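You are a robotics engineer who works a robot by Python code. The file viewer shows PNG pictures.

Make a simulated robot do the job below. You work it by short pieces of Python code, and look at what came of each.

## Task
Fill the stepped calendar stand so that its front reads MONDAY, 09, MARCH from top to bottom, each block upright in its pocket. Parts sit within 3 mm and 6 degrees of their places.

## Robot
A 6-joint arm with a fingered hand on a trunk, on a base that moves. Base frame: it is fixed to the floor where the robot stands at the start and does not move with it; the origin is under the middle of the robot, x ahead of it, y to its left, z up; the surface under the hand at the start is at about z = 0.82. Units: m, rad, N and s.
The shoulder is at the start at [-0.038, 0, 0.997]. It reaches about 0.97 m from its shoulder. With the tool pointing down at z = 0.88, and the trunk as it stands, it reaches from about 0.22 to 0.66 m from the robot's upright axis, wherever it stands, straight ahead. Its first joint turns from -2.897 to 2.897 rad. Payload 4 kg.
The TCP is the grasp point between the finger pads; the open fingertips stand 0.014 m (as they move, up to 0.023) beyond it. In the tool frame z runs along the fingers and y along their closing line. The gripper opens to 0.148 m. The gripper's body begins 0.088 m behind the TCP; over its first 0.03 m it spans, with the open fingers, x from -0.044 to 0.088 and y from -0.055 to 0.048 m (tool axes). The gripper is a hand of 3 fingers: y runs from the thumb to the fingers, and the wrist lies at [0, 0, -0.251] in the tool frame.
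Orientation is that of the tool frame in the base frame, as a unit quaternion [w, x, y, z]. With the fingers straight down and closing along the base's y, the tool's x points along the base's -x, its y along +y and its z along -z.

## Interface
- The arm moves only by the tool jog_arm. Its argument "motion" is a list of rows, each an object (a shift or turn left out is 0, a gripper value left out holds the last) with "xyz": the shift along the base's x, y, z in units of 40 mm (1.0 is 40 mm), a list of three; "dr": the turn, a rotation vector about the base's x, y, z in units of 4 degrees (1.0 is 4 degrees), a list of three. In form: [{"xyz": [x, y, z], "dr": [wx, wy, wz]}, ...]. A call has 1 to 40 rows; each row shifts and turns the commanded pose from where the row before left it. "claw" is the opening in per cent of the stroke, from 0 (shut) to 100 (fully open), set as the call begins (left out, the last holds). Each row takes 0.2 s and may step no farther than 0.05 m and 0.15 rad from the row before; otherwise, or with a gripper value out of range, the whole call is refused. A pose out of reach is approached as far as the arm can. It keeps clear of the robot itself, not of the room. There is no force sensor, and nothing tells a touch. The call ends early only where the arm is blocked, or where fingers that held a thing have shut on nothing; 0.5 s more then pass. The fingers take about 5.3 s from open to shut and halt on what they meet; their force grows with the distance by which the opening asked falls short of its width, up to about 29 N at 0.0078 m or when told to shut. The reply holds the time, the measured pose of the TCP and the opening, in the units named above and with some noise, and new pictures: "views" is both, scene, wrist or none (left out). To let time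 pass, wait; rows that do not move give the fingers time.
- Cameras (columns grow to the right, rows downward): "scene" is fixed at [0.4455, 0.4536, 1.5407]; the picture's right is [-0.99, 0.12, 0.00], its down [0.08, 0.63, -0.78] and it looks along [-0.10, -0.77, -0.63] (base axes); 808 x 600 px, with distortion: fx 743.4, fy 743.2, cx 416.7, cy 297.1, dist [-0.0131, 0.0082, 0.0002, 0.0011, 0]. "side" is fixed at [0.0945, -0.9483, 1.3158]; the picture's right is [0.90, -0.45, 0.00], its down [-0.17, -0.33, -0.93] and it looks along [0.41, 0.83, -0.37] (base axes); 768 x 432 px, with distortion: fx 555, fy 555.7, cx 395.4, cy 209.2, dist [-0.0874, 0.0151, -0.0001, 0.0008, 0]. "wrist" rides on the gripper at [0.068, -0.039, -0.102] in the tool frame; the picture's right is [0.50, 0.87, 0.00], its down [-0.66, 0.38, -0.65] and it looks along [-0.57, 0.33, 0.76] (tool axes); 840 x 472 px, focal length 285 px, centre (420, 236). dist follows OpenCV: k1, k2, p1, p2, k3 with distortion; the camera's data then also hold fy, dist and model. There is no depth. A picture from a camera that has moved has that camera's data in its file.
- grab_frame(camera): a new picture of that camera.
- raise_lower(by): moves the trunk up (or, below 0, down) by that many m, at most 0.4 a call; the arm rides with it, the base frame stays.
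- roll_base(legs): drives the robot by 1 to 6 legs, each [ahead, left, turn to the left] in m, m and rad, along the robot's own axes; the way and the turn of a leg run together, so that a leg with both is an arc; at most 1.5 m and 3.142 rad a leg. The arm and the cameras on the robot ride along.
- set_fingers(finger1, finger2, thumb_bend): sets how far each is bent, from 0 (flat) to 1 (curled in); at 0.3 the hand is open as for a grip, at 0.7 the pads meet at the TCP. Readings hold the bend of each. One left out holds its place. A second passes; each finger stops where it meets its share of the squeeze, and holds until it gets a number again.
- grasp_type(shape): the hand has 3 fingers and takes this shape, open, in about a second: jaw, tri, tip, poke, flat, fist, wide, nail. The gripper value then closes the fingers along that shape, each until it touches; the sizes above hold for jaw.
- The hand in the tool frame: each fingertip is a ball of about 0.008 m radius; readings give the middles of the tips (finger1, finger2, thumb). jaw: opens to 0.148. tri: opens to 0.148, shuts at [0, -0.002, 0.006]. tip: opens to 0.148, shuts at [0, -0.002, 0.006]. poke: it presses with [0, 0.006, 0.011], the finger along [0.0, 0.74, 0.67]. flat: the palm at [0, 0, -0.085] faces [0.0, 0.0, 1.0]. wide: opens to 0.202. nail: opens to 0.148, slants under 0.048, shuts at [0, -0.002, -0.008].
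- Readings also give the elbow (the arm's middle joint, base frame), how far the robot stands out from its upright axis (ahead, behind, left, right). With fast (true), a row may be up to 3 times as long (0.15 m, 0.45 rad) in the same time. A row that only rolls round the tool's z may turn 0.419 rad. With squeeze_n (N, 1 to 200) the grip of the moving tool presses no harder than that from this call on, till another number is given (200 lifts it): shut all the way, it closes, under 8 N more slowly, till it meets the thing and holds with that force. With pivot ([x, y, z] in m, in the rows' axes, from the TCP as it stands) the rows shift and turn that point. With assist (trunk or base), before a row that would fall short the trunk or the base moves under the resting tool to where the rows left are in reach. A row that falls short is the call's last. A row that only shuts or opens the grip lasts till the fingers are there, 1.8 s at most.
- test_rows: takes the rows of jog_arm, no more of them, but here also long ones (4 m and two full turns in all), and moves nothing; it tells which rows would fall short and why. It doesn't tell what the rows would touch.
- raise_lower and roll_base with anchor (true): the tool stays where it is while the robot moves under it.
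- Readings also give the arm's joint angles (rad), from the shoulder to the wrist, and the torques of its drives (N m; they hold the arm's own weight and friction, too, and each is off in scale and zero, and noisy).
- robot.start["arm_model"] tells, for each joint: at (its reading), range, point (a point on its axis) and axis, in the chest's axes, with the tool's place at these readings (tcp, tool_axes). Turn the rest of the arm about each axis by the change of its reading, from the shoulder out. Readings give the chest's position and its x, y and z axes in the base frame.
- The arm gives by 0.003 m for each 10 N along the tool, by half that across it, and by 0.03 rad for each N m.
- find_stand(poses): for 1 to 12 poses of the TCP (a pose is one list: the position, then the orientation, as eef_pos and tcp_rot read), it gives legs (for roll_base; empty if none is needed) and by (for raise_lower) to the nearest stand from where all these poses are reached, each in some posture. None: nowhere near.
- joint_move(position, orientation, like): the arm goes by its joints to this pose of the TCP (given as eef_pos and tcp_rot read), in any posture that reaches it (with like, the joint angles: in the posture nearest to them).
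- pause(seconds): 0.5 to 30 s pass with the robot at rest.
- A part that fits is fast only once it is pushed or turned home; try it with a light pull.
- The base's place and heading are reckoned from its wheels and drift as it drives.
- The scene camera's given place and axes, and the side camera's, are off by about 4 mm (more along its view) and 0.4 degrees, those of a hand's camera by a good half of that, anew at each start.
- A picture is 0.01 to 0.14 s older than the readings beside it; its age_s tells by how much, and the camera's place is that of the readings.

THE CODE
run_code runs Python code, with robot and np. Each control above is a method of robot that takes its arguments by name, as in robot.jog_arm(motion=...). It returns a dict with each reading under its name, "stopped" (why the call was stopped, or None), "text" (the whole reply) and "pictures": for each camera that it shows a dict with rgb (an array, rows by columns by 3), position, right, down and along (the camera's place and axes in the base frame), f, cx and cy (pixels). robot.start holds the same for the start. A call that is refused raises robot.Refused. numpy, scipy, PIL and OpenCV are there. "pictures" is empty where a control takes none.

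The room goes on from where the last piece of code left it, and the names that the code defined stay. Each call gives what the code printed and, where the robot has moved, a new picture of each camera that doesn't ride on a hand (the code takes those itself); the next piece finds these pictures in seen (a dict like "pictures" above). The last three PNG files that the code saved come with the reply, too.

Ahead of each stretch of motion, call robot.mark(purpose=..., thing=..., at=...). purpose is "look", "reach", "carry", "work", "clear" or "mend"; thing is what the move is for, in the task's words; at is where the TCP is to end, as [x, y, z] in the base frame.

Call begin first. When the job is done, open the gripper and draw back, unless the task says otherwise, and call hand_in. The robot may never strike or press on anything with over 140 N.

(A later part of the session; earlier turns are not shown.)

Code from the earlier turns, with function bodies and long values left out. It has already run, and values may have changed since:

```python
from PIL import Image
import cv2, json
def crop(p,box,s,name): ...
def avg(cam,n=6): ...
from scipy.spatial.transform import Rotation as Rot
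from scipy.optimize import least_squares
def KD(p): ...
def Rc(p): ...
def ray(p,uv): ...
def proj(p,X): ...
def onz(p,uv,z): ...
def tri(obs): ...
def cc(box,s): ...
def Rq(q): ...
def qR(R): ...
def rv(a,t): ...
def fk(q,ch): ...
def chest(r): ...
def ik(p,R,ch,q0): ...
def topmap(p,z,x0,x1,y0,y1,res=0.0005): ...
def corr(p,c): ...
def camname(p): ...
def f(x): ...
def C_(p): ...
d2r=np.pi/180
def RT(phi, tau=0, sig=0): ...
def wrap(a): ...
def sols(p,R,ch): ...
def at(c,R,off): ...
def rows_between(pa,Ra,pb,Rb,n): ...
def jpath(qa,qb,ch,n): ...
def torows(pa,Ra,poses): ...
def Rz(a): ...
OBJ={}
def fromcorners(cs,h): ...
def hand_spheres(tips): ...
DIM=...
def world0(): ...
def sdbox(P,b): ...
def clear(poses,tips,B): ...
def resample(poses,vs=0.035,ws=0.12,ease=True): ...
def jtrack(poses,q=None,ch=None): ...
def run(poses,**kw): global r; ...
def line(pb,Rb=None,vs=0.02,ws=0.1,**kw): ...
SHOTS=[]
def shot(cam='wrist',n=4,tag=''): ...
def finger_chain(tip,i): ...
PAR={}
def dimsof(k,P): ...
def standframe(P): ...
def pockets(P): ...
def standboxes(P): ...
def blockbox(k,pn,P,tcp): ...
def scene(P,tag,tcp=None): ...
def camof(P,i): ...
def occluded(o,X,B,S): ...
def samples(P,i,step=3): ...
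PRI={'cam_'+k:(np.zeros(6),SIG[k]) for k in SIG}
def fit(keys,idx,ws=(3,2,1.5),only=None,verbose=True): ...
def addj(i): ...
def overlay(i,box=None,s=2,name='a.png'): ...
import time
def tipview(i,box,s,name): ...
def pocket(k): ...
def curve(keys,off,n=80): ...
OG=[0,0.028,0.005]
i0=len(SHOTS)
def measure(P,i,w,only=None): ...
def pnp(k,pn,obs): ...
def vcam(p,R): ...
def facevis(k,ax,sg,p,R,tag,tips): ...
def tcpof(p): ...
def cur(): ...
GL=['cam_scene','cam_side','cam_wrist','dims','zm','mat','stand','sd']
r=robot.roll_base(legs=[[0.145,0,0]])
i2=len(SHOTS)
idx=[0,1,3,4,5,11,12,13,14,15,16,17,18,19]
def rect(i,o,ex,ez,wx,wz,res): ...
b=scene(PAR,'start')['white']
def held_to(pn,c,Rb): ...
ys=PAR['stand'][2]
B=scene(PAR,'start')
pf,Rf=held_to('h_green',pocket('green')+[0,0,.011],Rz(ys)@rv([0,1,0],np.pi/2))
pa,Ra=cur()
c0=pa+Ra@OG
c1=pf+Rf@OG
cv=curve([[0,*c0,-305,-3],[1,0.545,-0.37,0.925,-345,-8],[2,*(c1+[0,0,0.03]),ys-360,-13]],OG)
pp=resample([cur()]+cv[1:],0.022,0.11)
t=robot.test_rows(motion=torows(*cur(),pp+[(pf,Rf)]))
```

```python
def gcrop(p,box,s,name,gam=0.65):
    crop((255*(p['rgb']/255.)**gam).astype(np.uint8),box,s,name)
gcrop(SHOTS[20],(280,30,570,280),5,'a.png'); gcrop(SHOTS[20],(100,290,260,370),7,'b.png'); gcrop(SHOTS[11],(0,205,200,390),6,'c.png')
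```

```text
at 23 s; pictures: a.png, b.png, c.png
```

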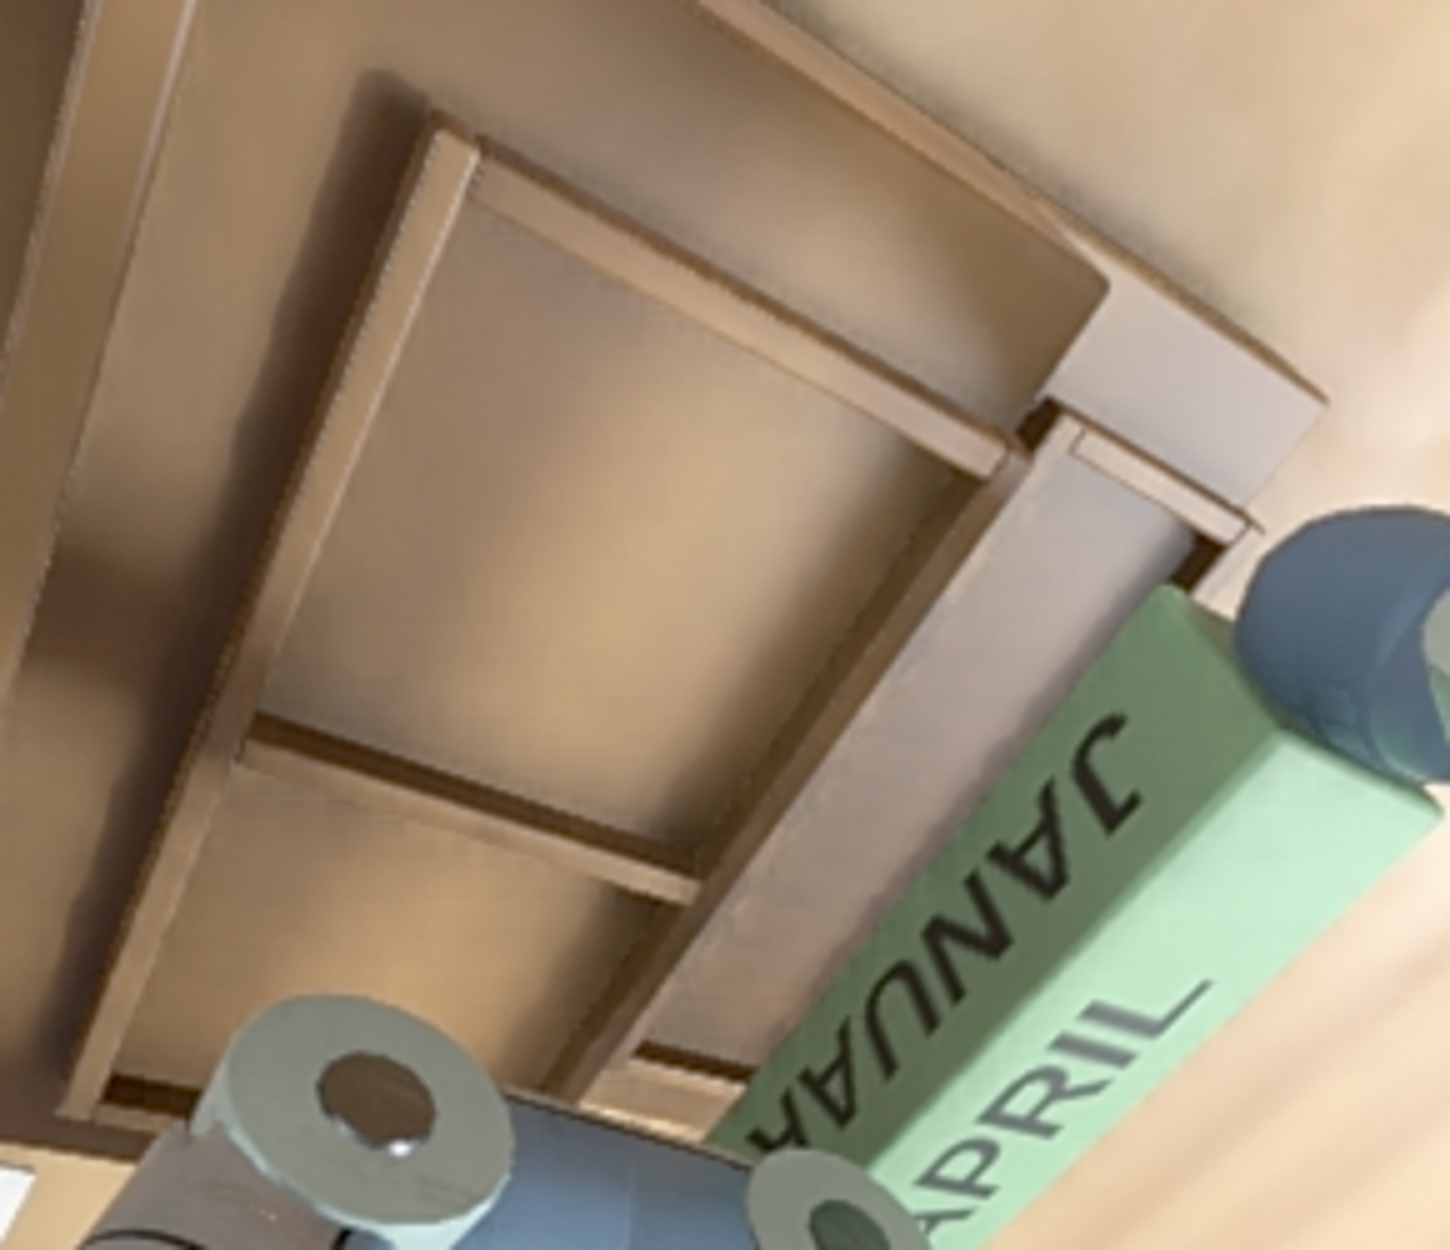

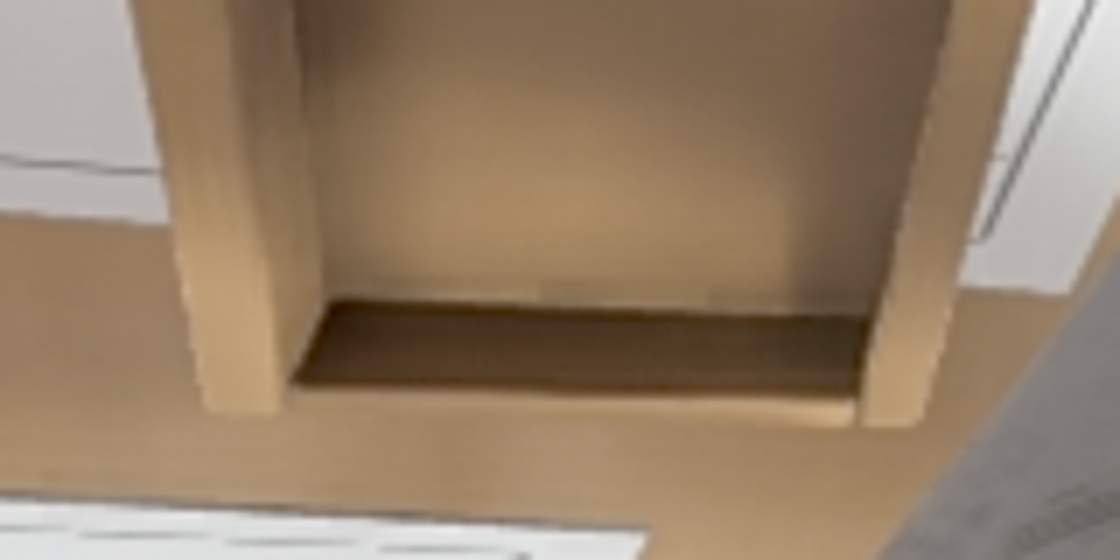

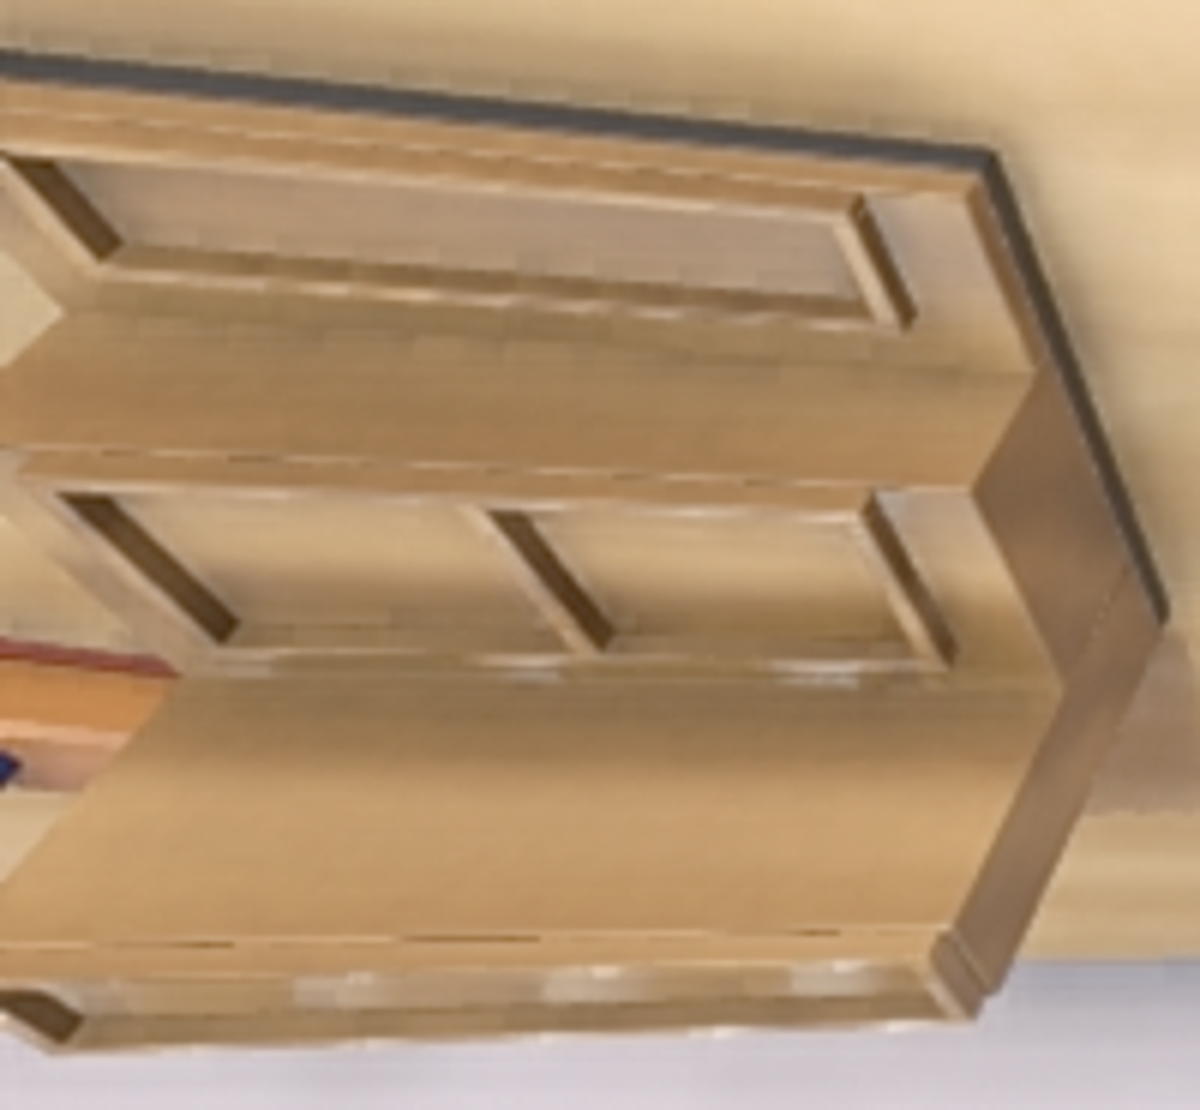

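```python
def pc(P,k,su,sv,out,top):
    o,R=standframe(P); W,D1_,D2,D3,H1,H2,H3,hr,tr,gp=P['sd']
    if k=='s1': return o+R@[0,sv*W/2,H1*top]
    if k=='s2': return o+R@[D1_,sv*W/2,H2*top]
    u,v,h=pockets(P)[k]; a,b,_=dimsof(k,P)/2+gp+tr*out
    return o+R@[u+su*a,v+sv*b,h+hr*top]
A=cc((280,30),5);A2=cc((100,290),7);A3=cc((0,205),6);A4=cc((560,0),5)
PK=[(20,A(436,128),'cream',1,-1,1,1),(20,A(464,192),'cream',1,-1,0,1),(20,A(987,478),'cream',-1,-1,0,1),(20,A(1030,462),'cream',-1,-1,1,1),(20,A(247,738),'cream',1,1,0,1),(20,A(701,882),'cream',-1,1,0,1),(20,A(236,766),'white',1,-1,0,1),(20,A(687,903),'white',-1,-1,0,1),(20,A(98,1101),'white',1,1,0,1),(20,A(60,1113),'white',1,1,1,1),(20,A(1063,418),'green',1,-1,1,1),(20,A(1074,453),'green',1,-1,0,1),(20,A(1229,545),'green',-1,-1,0,1),(20,A(1265,529),'green',-1,-1,1,1),(20,A(1326,403),'s1',-1,-1,1,1),(20,A(1110,287),'s2',-1,-1,1,1),
(20,A2(289,385),'blue',1,1,0,1),(20,A2(332,298),'blue',1,1,0,0),(20,A2(205,412),'blue',1,1,1,1),(20,A2(858,398),'blue',-1,1,0,1),(20,A2(920,427),'blue',-1,1,1,1),(20,np.array([535,45])/1.8,'blue',-1,-1,0,1),
(11,A3(848,212),'green',-1,1,1,1),(11,A3(906,331),'green',1,1,1,1),(11,A3(101,262),'green',1,-1,0,1),(11,A3(3,156),'green',-1,-1,0,1),(11,A3(864,512),'white',-1,1,1,1),(11,A3(947,668),'white',1,1,1,1),(11,A3(58,493),'cream',-1,-1,0,1),(11,A3(222,644),'cream',1,-1,0,1),(11,A3(490,510),'white',-1,-1,0,1),(11,A3(602,650),'white',1,-1,0,1),(11,A3(929,955),'blue',-1,1,1,1),(11,A3(976,1021),'blue',1,1,1,1),(11,A3(65,1042),'blue',1,-1,0,1),(11,A3(995,150),'s1',-1,1,1,0),(11,A3(973,490),'s2',-1,1,1,1),
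(17,A4(610,46),'white',1,1,1,1),(17,A4(368,526),'white',-1,1,1,1),(17,A4(405,503),'white',-1,1,0,1),(17,A4(714,514),'white',-1,-1,0,1),(17,A4(986,104),'white',1,-1,0,1),(17,A4(1038,525),'cream',-1,-1,0,1),(17,A4(1370,127),'cream',1,-1,0,1),(17,A4(1044,547),'cream',-1,-1,1,1),(17,A4(214,577),'green',1,1,1,1),(17,A4(803,596),'green',1,-1,1,1),(17,A4(770,612),'green',1,-1,0,1),(17,A4(673,752),'green',-1,-1,0,1),(17,A4(675,767),'green',-1,-1,1,1)]
def loose(i,s=.003):
    k=addj(i); PRI[k]=(np.zeros(6),np.r_[[s]*3,[.004]*3]); return k
keys=['stand','sd','pk','j11','j17',loose(20)]; sp=np.cumsum([len(PAR[k]) for k in keys])[:-1]
def f(x):
    P={**PAR,**dict(zip(keys,np.split(x,sp)))}; cs={i:camof(P,i)[0] for i in(11,17,20)}
    return np.concatenate([(proj(cs[i],pc(P,*a))[0]-uv)/0.5 for i,uv,*a in PK]+[(P[k]-PRI[k][0])/PRI[k][1] for k in keys if k in PRI])
s=least_squares(f,np.concatenate([PAR[k] for k in keys]),x_scale='jac',loss='soft_l1'); PAR.update(zip(keys,np.split(s.x,sp)))
print(np.std(s.fun)); 
for k in keys: print(k,PAR[k])
RIMS=True
isst=lambda k:k[0]=='r' or k in('s1','s2','s3')
overlay(20,(280,30,570,280),5,'a.png');overlay(20,None,1.8,'b.png')
```

```text
0.9365966552982572
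stand [ 0.5357 -0.4327 -7.6549  0.8209]
sd [0.1192 0.0439 0.1085 0.1365 0.0113 0.0354 0.0795 0.0045 0.0029 0.0006]
pk [0.0136 0.068  0.1221 0.0232]
j11 [ 0.0001  0.      0.0001  0.0001 -0.0009  0.0007]
j17 [-0.0001  0.     -0.0001  0.0005  0.0001 -0.0004]
j20 [ 0.0011 -0.001  -0.0024 -0.0038 -0.0001 -0.0025]
at 23 s; pictures: a.png, b.png
```

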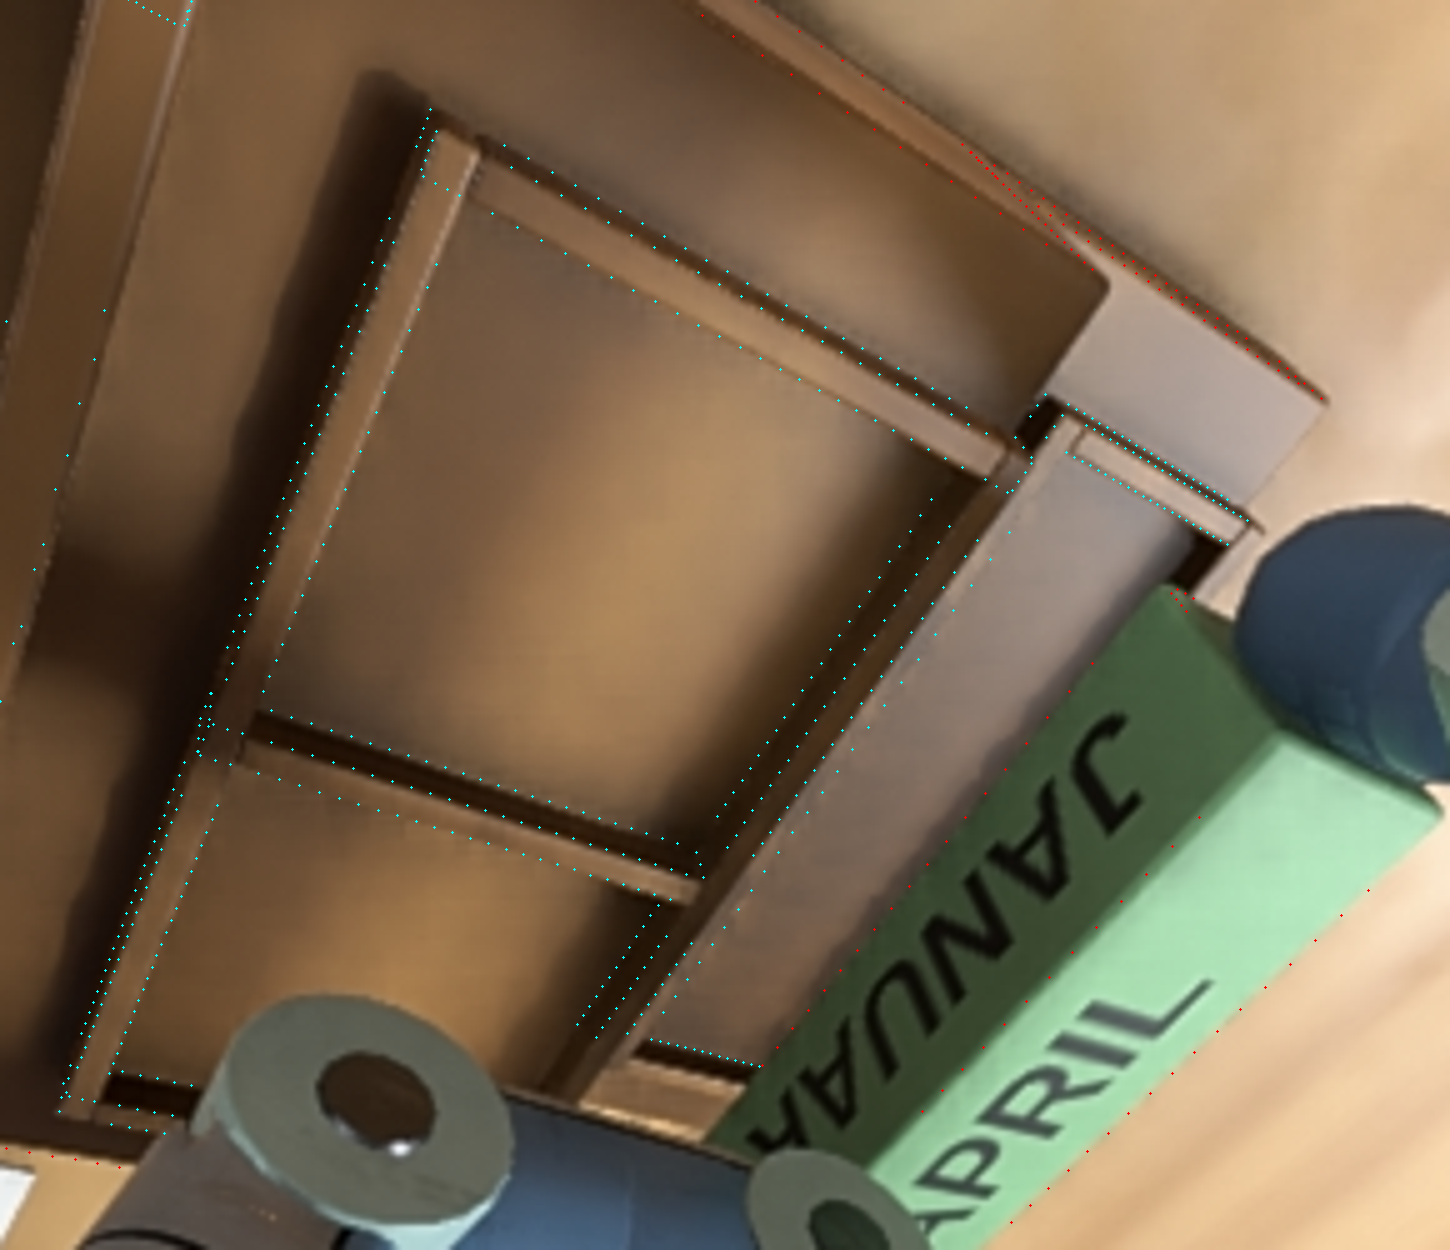

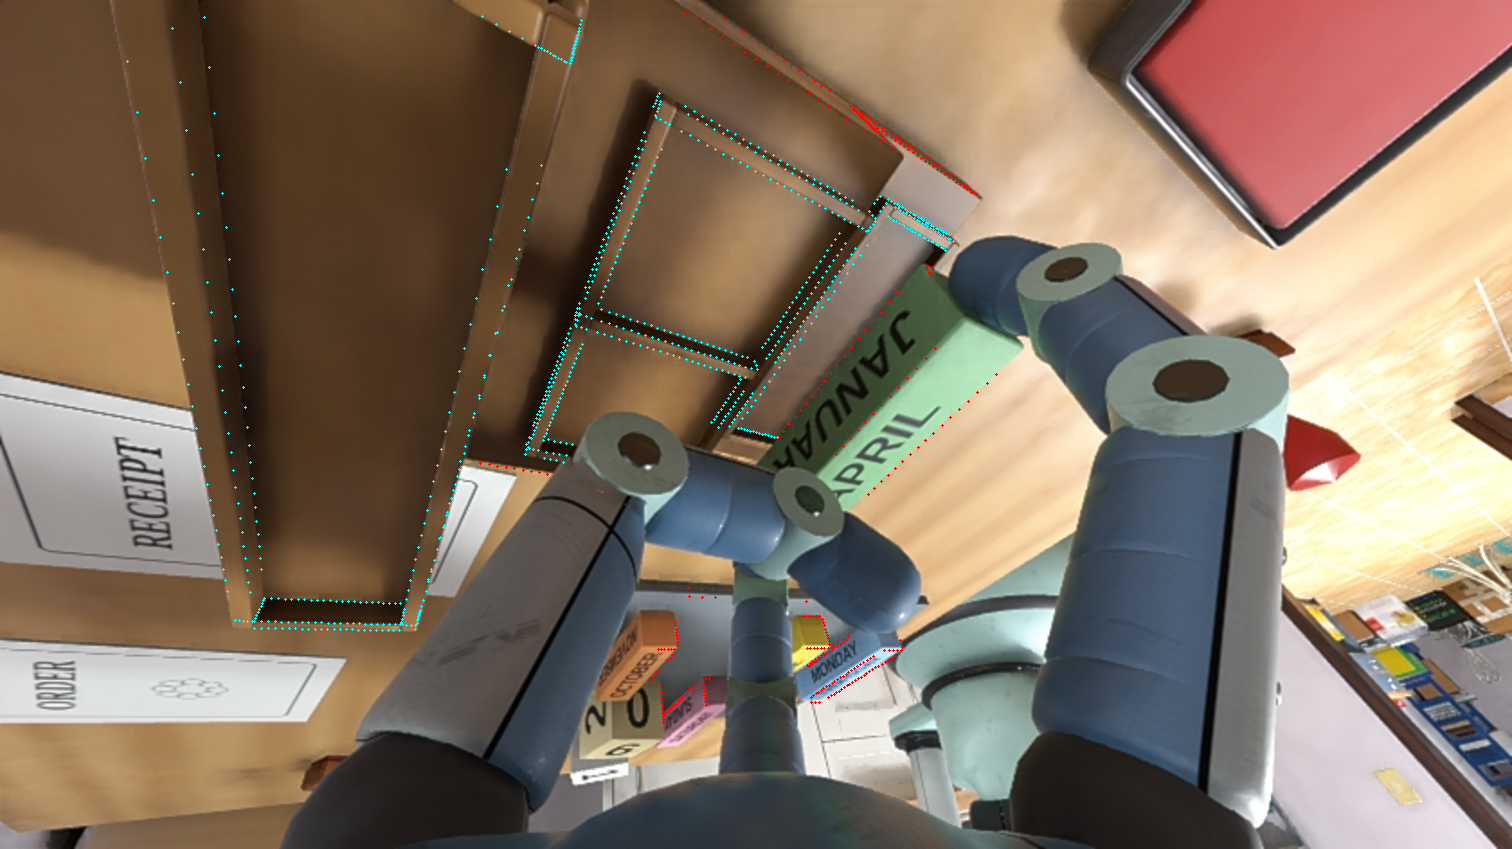

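```python
PAR['sx']=np.zeros(4); PRI['sx']=(np.zeros(4),np.full(4,.0005))   # extra gap in v, extra rim thickness at the ends, front rim height diff, end rim height diff
PAR['wi']=np.zeros(2); PRI['wi']=(np.zeros(2),np.array([.003,.003]))
def standboxes(P):
    o,R=standframe(P); W,D1_,D2,D3,H1,H2,H3,hr,tr,gp=P['sd']; B={}; gv,te,hf,he=P['sx']; te=te+tr
    def add(n,u0,u1,v0,v1,z0,z1): B[n]=(o+R@np.array([u0+u1,v0+v1,z0+z1])/2,R,np.array([u1-u0,v1-v0,z1-z0])/2)
    add('s1',0,D1_,-W/2,W/2,0,H1);add('s2',D1_,D2,-W/2,W/2,0,H2);add('s3',D2,D3,-W/2,W/2,0,H3)
    for k,(u,v,h) in pockets(P).items():
        a,b,_=np.array(DIM[k])/2+gp; b+=gv
        add('r'+k+'F',u-a-tr,u-a,v-b,v+b,h,h+hr+hf);add('r'+k+'B',u+a,u+a+tr,v-b,v+b,h,h+hr)
        if k!='cream': add('r'+k+'L',u-a-tr,u+a+tr,v+b,v+b+te,h,h+hr+he)
        add('r'+k+'R',u-a-tr,u+a+tr,v-b-te if k!='white' else -(v-b),v-b,h,h+hr+he)
    return B
last=None
for i,p in enumerate(SHOTS):
    if camname(p)=='wrist': last=i
    p['w']=last
def camof(P,i):
    p=SHOTS[i]; n=camname(p); c=corr(p,P['cam_'+n]); tcp=p['tcp']; wr=n=='wrist'
    if wr: c['f']=p['f']*(1+P['wi'][0]); c['dist']=np.array([P['wi'][1],0,0,0,0])
    k='j%s'%p['w']
    if k in P:
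        dR=Rot.from_rotvec(P[k][3:]).as_matrix(); o=tcp[0]; tcp=(o+P[k][:3],dR@tcp[1])
        if wr: c['position']=o+P[k][:3]+dR@(c['position']-o); c['right'],c['down'],c['along']=(dR@Rc(c)).T
    if p.get('old'):
        dR=Rot.from_rotvec(P['odo'][3:]).as_matrix(); T=lambda x: dR@(x-[0,0,0.8])+[0,0,0.8]+P['odo'][:3]
        tcp=(T(tcp[0]),dR@tcp[1])
        if wr: c['position']=T(c['position']); c['right'],c['down'],c['along']=(dR@Rc(c)).T
    return c,tcp
def shots(tag):
    i=len(SHOTS); w=shot(tag=tag,n=3);shot('scene',tag=tag,n=3);shot('side',tag=tag,n=3)
    for p in SHOTS[i:]: p['tcp']=tcpof(w); p['w']=i
    loose(i); return i
RIMS=False
fit(['j20'],[20],ws=(2,1.5))
RIMS=True
PAR['sd'][7:]=[.004,.0025,.0009]; PRI['sd']=(PAR['sd'].copy(),np.r_[[.002]*7,.0005,.0005,.0005])
fit(['j20','sd','sx','pk'],[11,17,20],ws=(1.5,1.25,1.0))
idx=[0,1,3,4,5,11,12,13,14,15,16,17,18,19,20,21,22]
for i in (3,4,5,11,14,17): PRI['j%d'%i]=(np.zeros(6),np.r_[[.0008]*3,[.002]*3])
t0=time.time()
fit(GL+['odo','h_green','sx','pk','wi']+list(OBJ)+[addj(i) for i in idx if camname(SHOTS[i])=='wrist'],idx,ws=(1.25,1.0))
print(time.time()-t0)
overlay(20,(280,30,620,290),4.4,'a.png');overlay(21,(160,200,340,360),6,'b.png');overlay(22,(470,250,640,400),7,'c.png')
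```

```text
med px [(20, 220, 0.35)]
j20 [ 0.0028 -0.0013 -0.0019  0.0002  0.0031  0.0026]
med px [(11, 984, 0.27), (17, 1165, 0.25), (20, 630, 0.2)]
j20 [ 0.0012 -0.0013 -0.0018 -0.0001  0.0012 -0.0026]
sd [0.1202 0.0437 0.1078 0.1369 0.0116 0.0355 0.0799 0.0047 0.0029 0.0007]
sx [ 0.0003 -0.0004  0.0001 -0.0002]
pk [0.0137 0.0679 0.121  0.0232]
med px [(0, 1045, 0.14), (1, 824, 0.14), (3, 877, 0.23), (4, 708, 0.16), (5, 749, 0.25), (11, 1058, 0.22), (12, 996, 0.15), (13, 832, 0.14), (14, 435, 0.19), (15, 1002, 0.14), (16, 761, 0.15), (17, 1160, 0.22), (18, 618, 0.13), (19, 830, 0.14), (20, 589, 0.29), (21, 811, 0.15), (22, 660, 0.14)]
cam_scene [-0.0022 -0.0038  0.0007  0.003  -0.0026  0.0044]
cam_side [-0.0005  0.0022 -0.0032 -0.0022  0.0009  0.0054]
cam_wrist [-0.0011 -0.0016  0.0001 -0.0011  0.0003  0.0033]
dims [0.0217 0.088  0.11   0.0418]
zm [0.8267]
mat [ 0.4702 -0.1127 -5.8205  0.2406  0.2505]
stand [ 0.5354 -0.4318 -7.6719  0.8211]
sd [0.1199 0.0441 0.1082 0.1375 0.011  0.0351 0.0796 0.0047 0.0028 0.0009]
odo [-0.0014  0.0003  0.     -0.     -0.0004 -0.0002]
h_green [ 0.001   0.0309  0.0071  1.3908 -1.3854  1.0891]
sx [ 0.0013 -0.0024  0.0004 -0.0006]
pk [0.0144 0.0685 0.1225 0.0232]
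wi [0.0022 0.    ]
green [  0.4123  -0.0463 -57.9101]
pink [ 0.4766 -0.0509 -5.7438]
blue [ 0.375  -0.1477 -7.0575]
yellow [ 0.4442 -0.1707 -5.8568]
cream [  0.5441  -0.0979 -20.0504]
white [ 0.5464 -0.0293 12.2413]
orange [ 0.5541 -0.1818 -5.7296]
j3 [ 0.0005 -0.001  -0.0005 -0.0005 -0.0006  0.    ]
j4 [-0.0003  0.0003  0.0003 -0.0009 -0.0014  0.0009]
j5 [-0.0001  0.0005  0.0004 -0.0006  0.0004 -0.0014]
j11 [-0.      0.0009  0.0004 -0.0003 -0.0006 -0.    ]
j14 [-0.0002 -0.0006 -0.0006  0.0005  0.0007  0.    ]
j17 [-0.0001  0.0002  0.     -0.0003 -0.0009  0.0007]
j20 [ 0.0016 -0.0001 -0.0011 -0.0042  0.0069 -0.0011]
26.652182579040527
at 23 s; pictures: a.png, b.png, c.png
```

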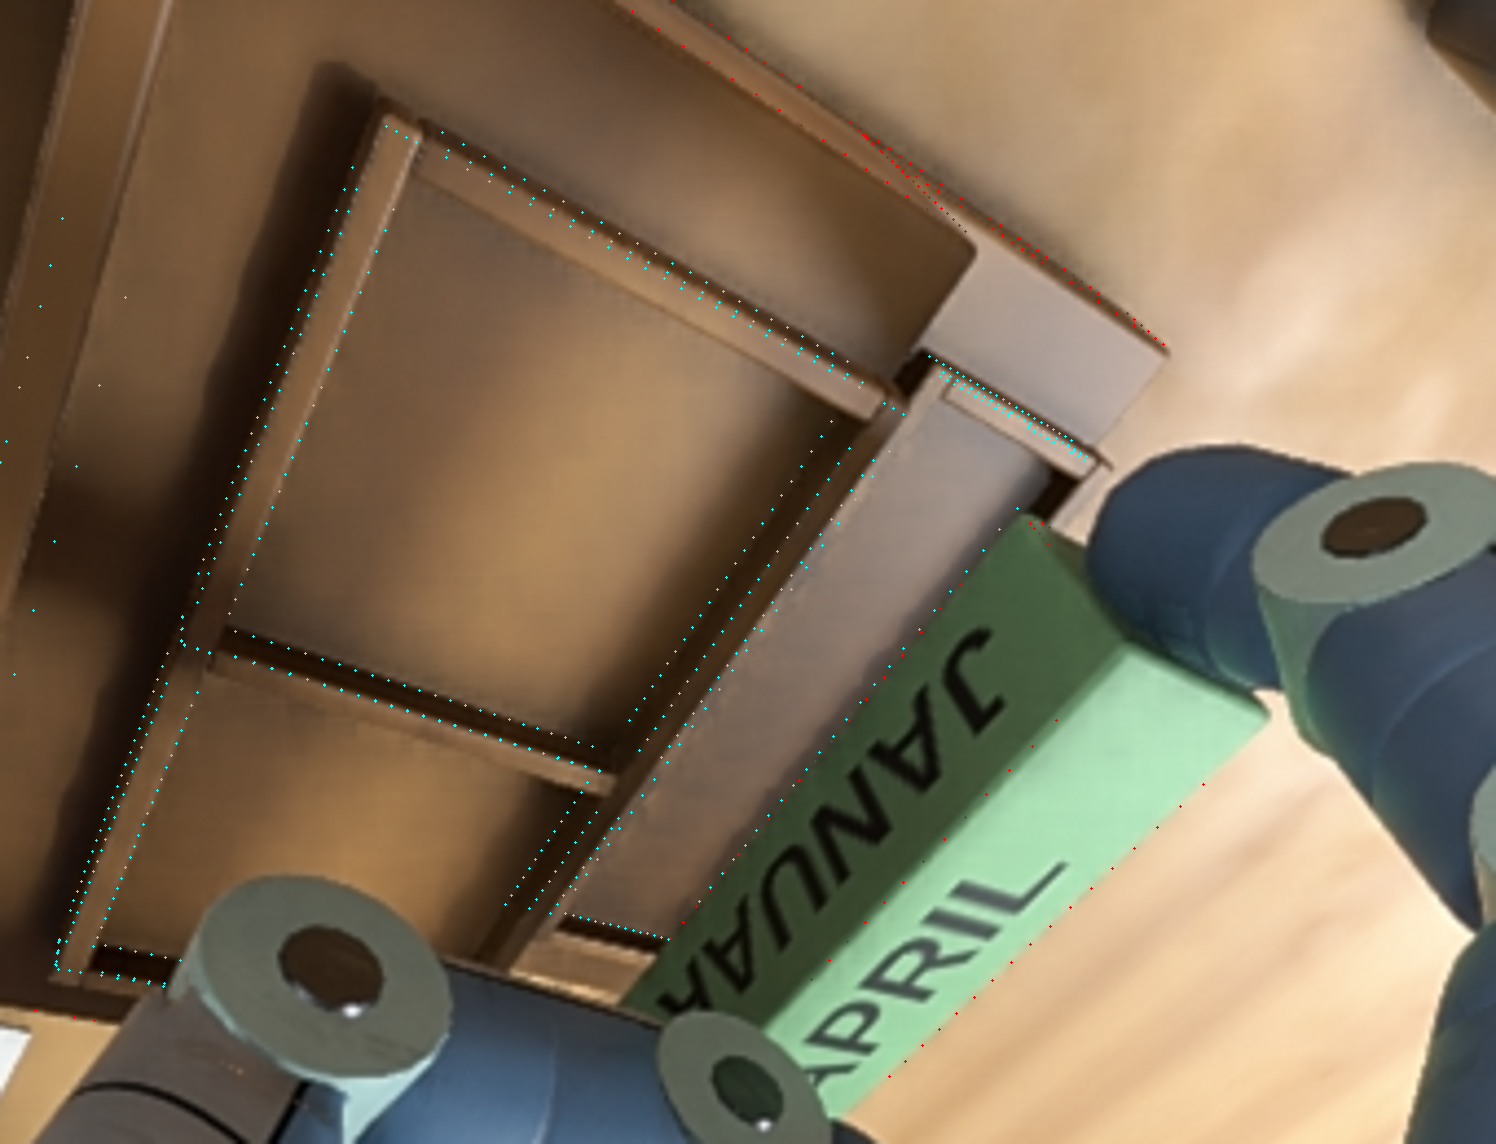

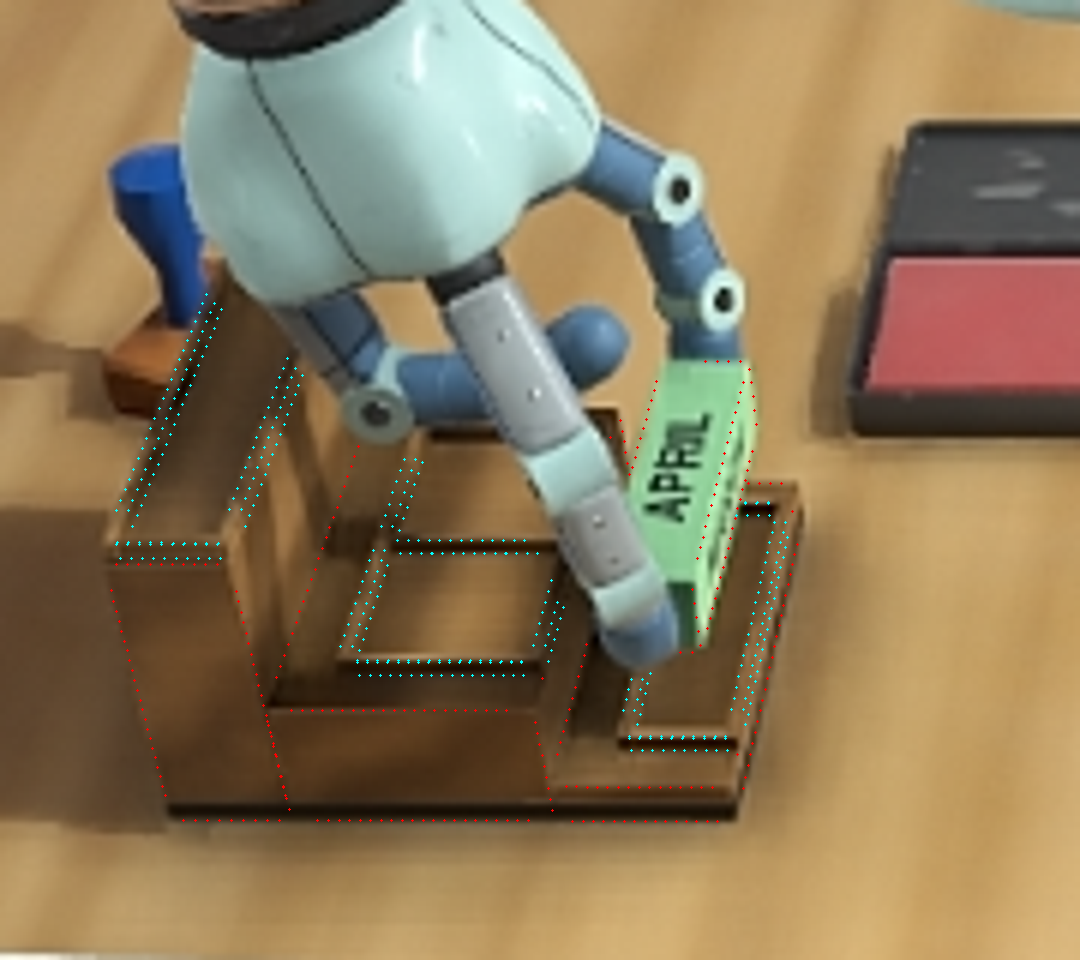

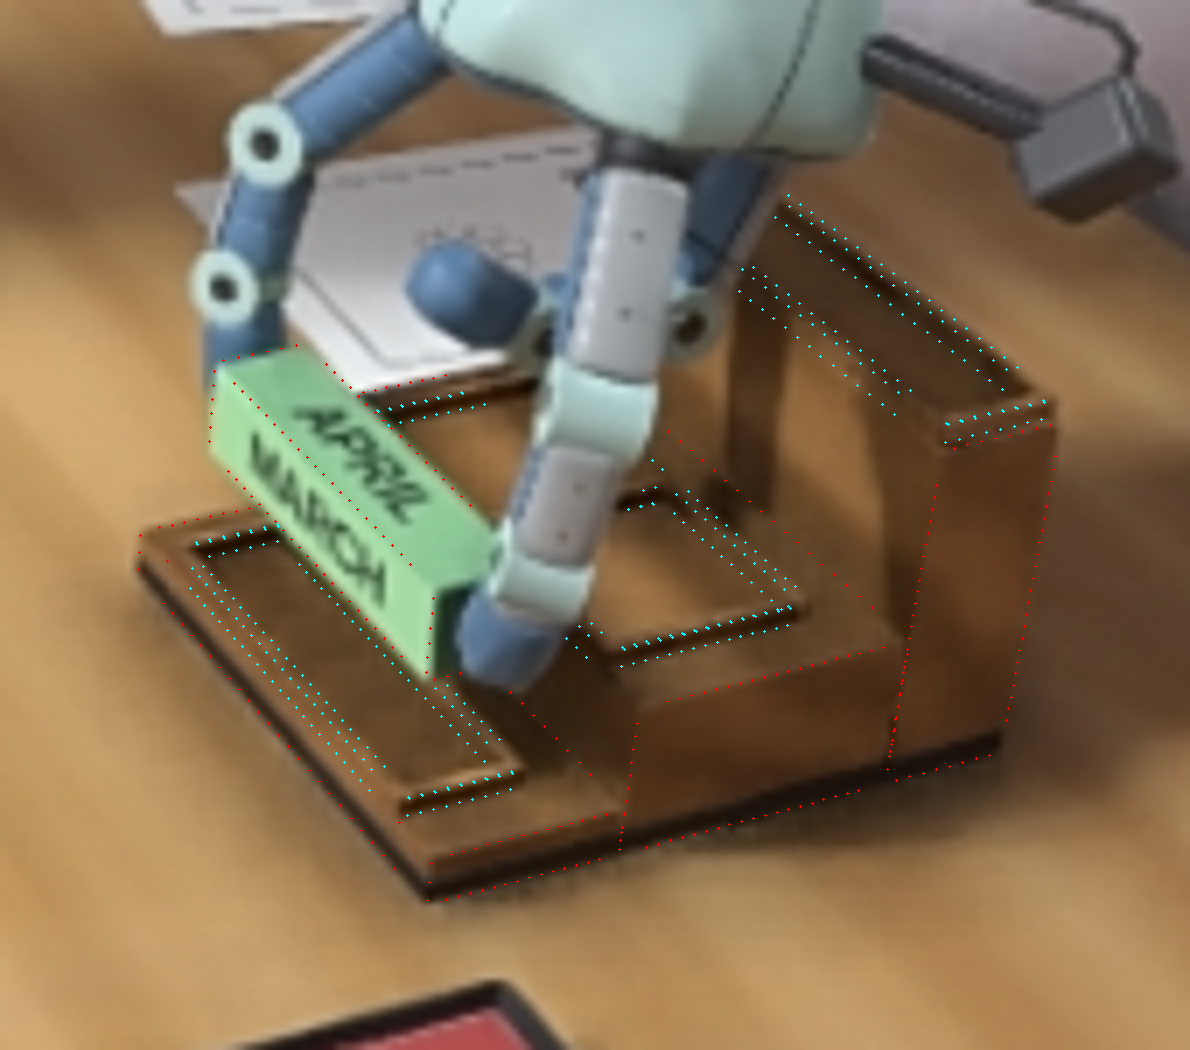

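```python
_samples=samples
def samples2(P,i,step=3):
    SM=_samples(P,i,step)
    if step!=3: return SM
    c,_=camof(P,i); B=standboxes(P); out=[]
    for s in SM:
        if isst(s['k']):
            ax,s1,s2=s['e']; b=B[s['k']]; loc=(c['position']-b[0])@b[1]
            if s['k'][0]=='r' and ((s['k'][-1] in 'LR' and ax!=0) or (s['k'][-1] in 'FB' and ax!=1)): continue
            dark=s['k'][0]=='r' and s['k'][-1] in 'LR' and loc[1]*s1>0.5*abs(loc[2])
            base=s['k'][0]=='s' and s['l'][0,2]==-1 and ax!=2
            m=s['uv'].mean(0); t=np.array([s['n'][1],-s['n'][0]]); dmin=99
            for o in SM:
                if o is s or abs(o['n']@s['n'])<0.98: continue
                al=(o['uv']-m)@t; j=np.abs(al).argmin()
                if al.min()<3 and al.max()>-3:
                    d=abs((o['uv'][j]-m)@o['n'])
                    if d>0.3: dmin=min(dmin,d)
            if not(dark or base or dmin>2.6): continue
        out.append(s)
    return out
samples=samples2
PAR['sd']=np.array([.120,.0442,.1084,.1376,.0112,.0352,.0797,.0045,.0028,.0008]); PRI['sd']=(PAR['sd'].copy(),np.r_[[.0005]*7,.0003,.0002,.0002])
PAR['pk']=np.array([.0142,.0684,.1226,.0232]); PAR['sx']=np.zeros(4); PAR['wi']=np.zeros(2)
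PAR['j20']=np.array([0.0011,-0.0005,-0.002,-0.002,0,-0.002])
keys=['j20']; sp=[]
s=least_squares(f,PAR['j20'],x_scale='jac',loss='soft_l1'); PAR['j20']=s.x; print(s.x)
fit(['j20'],[20],ws=(1.5,1.25),only=lambda k:k!='green')
fit(GL+['odo','h_green','pk','wi']+list(OBJ)+[addj(i) for i in idx if camname(SHOTS[i])=='wrist'],idx,ws=(1.25,1.25,1.0))
def rel(k,pn,i,Rwant):
    c,tcp=camof(PAR,i); b=blockbox(k,pn,PAR,tcp); o,R=standframe(PAR)
    return np.round(R.T@(b[0]-pocket(k)-[0,0,DIM[k][2]/2])*1000,2),np.round(Rot.from_matrix(R.T@b[1]@Rwant.T).as_rotvec()/d2r,2)
RWG=rv([0,1,0],np.pi/2)
print(rel('green','h_green',20,RWG))
overlay(20,(280,30,620,290),4.4,'a.png');overlay(20,(0,0,420,400),3,'b.png');overlay(17,(560,0,840,170),5,'c.png')
```

```text
[ 0.001  -0.0003 -0.0021 -0.0069 -0.0046 -0.0044]
med px [(20, 550, 0.28)]
j20 [ 0.001  -0.0004 -0.0022 -0.0013 -0.0018 -0.001 ]
med px [(0, 834, 0.13), (1, 566, 0.13), (3, 527, 0.14), (4, 505, 0.14), (5, 666, 0.25), (11, 790, 0.16), (12, 805, 0.14), (13, 578, 0.13), (14, 439, 0.16), (15, 793, 0.13), (16, 507, 0.13), (17, 988, 0.21), (18, 594, 0.13), (19, 585, 0.13), (20, 528, 0.23), (21, 693, 0.14), (22, 523, 0.13)]
cam_scene [-0.002  -0.004   0.0003  0.003  -0.0029  0.0041]
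cam_side [ 0.0012  0.0022 -0.0036 -0.0021 -0.0006  0.0061]
cam_wrist [-0.001  -0.0016  0.0007 -0.0014 -0.0002  0.0028]
dims [0.0217 0.088  0.11   0.0419]
zm [0.8267]
mat [ 0.4702 -0.1127 -5.7827  0.2406  0.2506]
stand [ 0.5355 -0.432  -7.6502  0.8213]
sd [0.1205 0.0442 0.1084 0.1375 0.0113 0.0355 0.0798 0.0045 0.0025 0.001 ]
odo [-0.0013  0.0001 -0.      0.0003 -0.0003  0.0004]
h_green [ 0.001   0.0307  0.0068  1.3888 -1.3881  1.085 ]
pk [0.0148 0.0681 0.1227 0.0232]
wi [-0.0001 -0.0001]
green [  0.4123  -0.0463 -57.8789]
pink [ 0.4766 -0.0508 -5.7368]
blue [ 0.3751 -0.1477 -7.0047]
yellow [ 0.4443 -0.1707 -5.8288]
cream [  0.5441  -0.0978 -20.1053]
white [ 0.5465 -0.0292 12.3232]
orange [ 0.5542 -0.1817 -5.7489]
j3 [ 0.0007 -0.0009 -0.0008  0.     -0.0003  0.0002]
j4 [-0.0003  0.0002  0.0004 -0.0005 -0.0011  0.0002]
j5 [-0.0003  0.0005  0.0005 -0.0008  0.0001 -0.0013]
j11 [-0.0001  0.0009  0.0004 -0.0001 -0.0009  0.0007]
j14 [-0.0002 -0.0008 -0.0005  0.0008  0.0008 -0.0002]
j17 [-0.0001  0.0002  0.0001 -0.001  -0.0012  0.0004]
j20 [ 0.0013 -0.0009 -0.0013 -0.0003  0.0005 -0.0024]
(array([ 1.29, -0.43, 28.59]), array([ 0.18, -1.1 , -0.28]))
at 23 s; pictures: a.png, b.png, c.png
```

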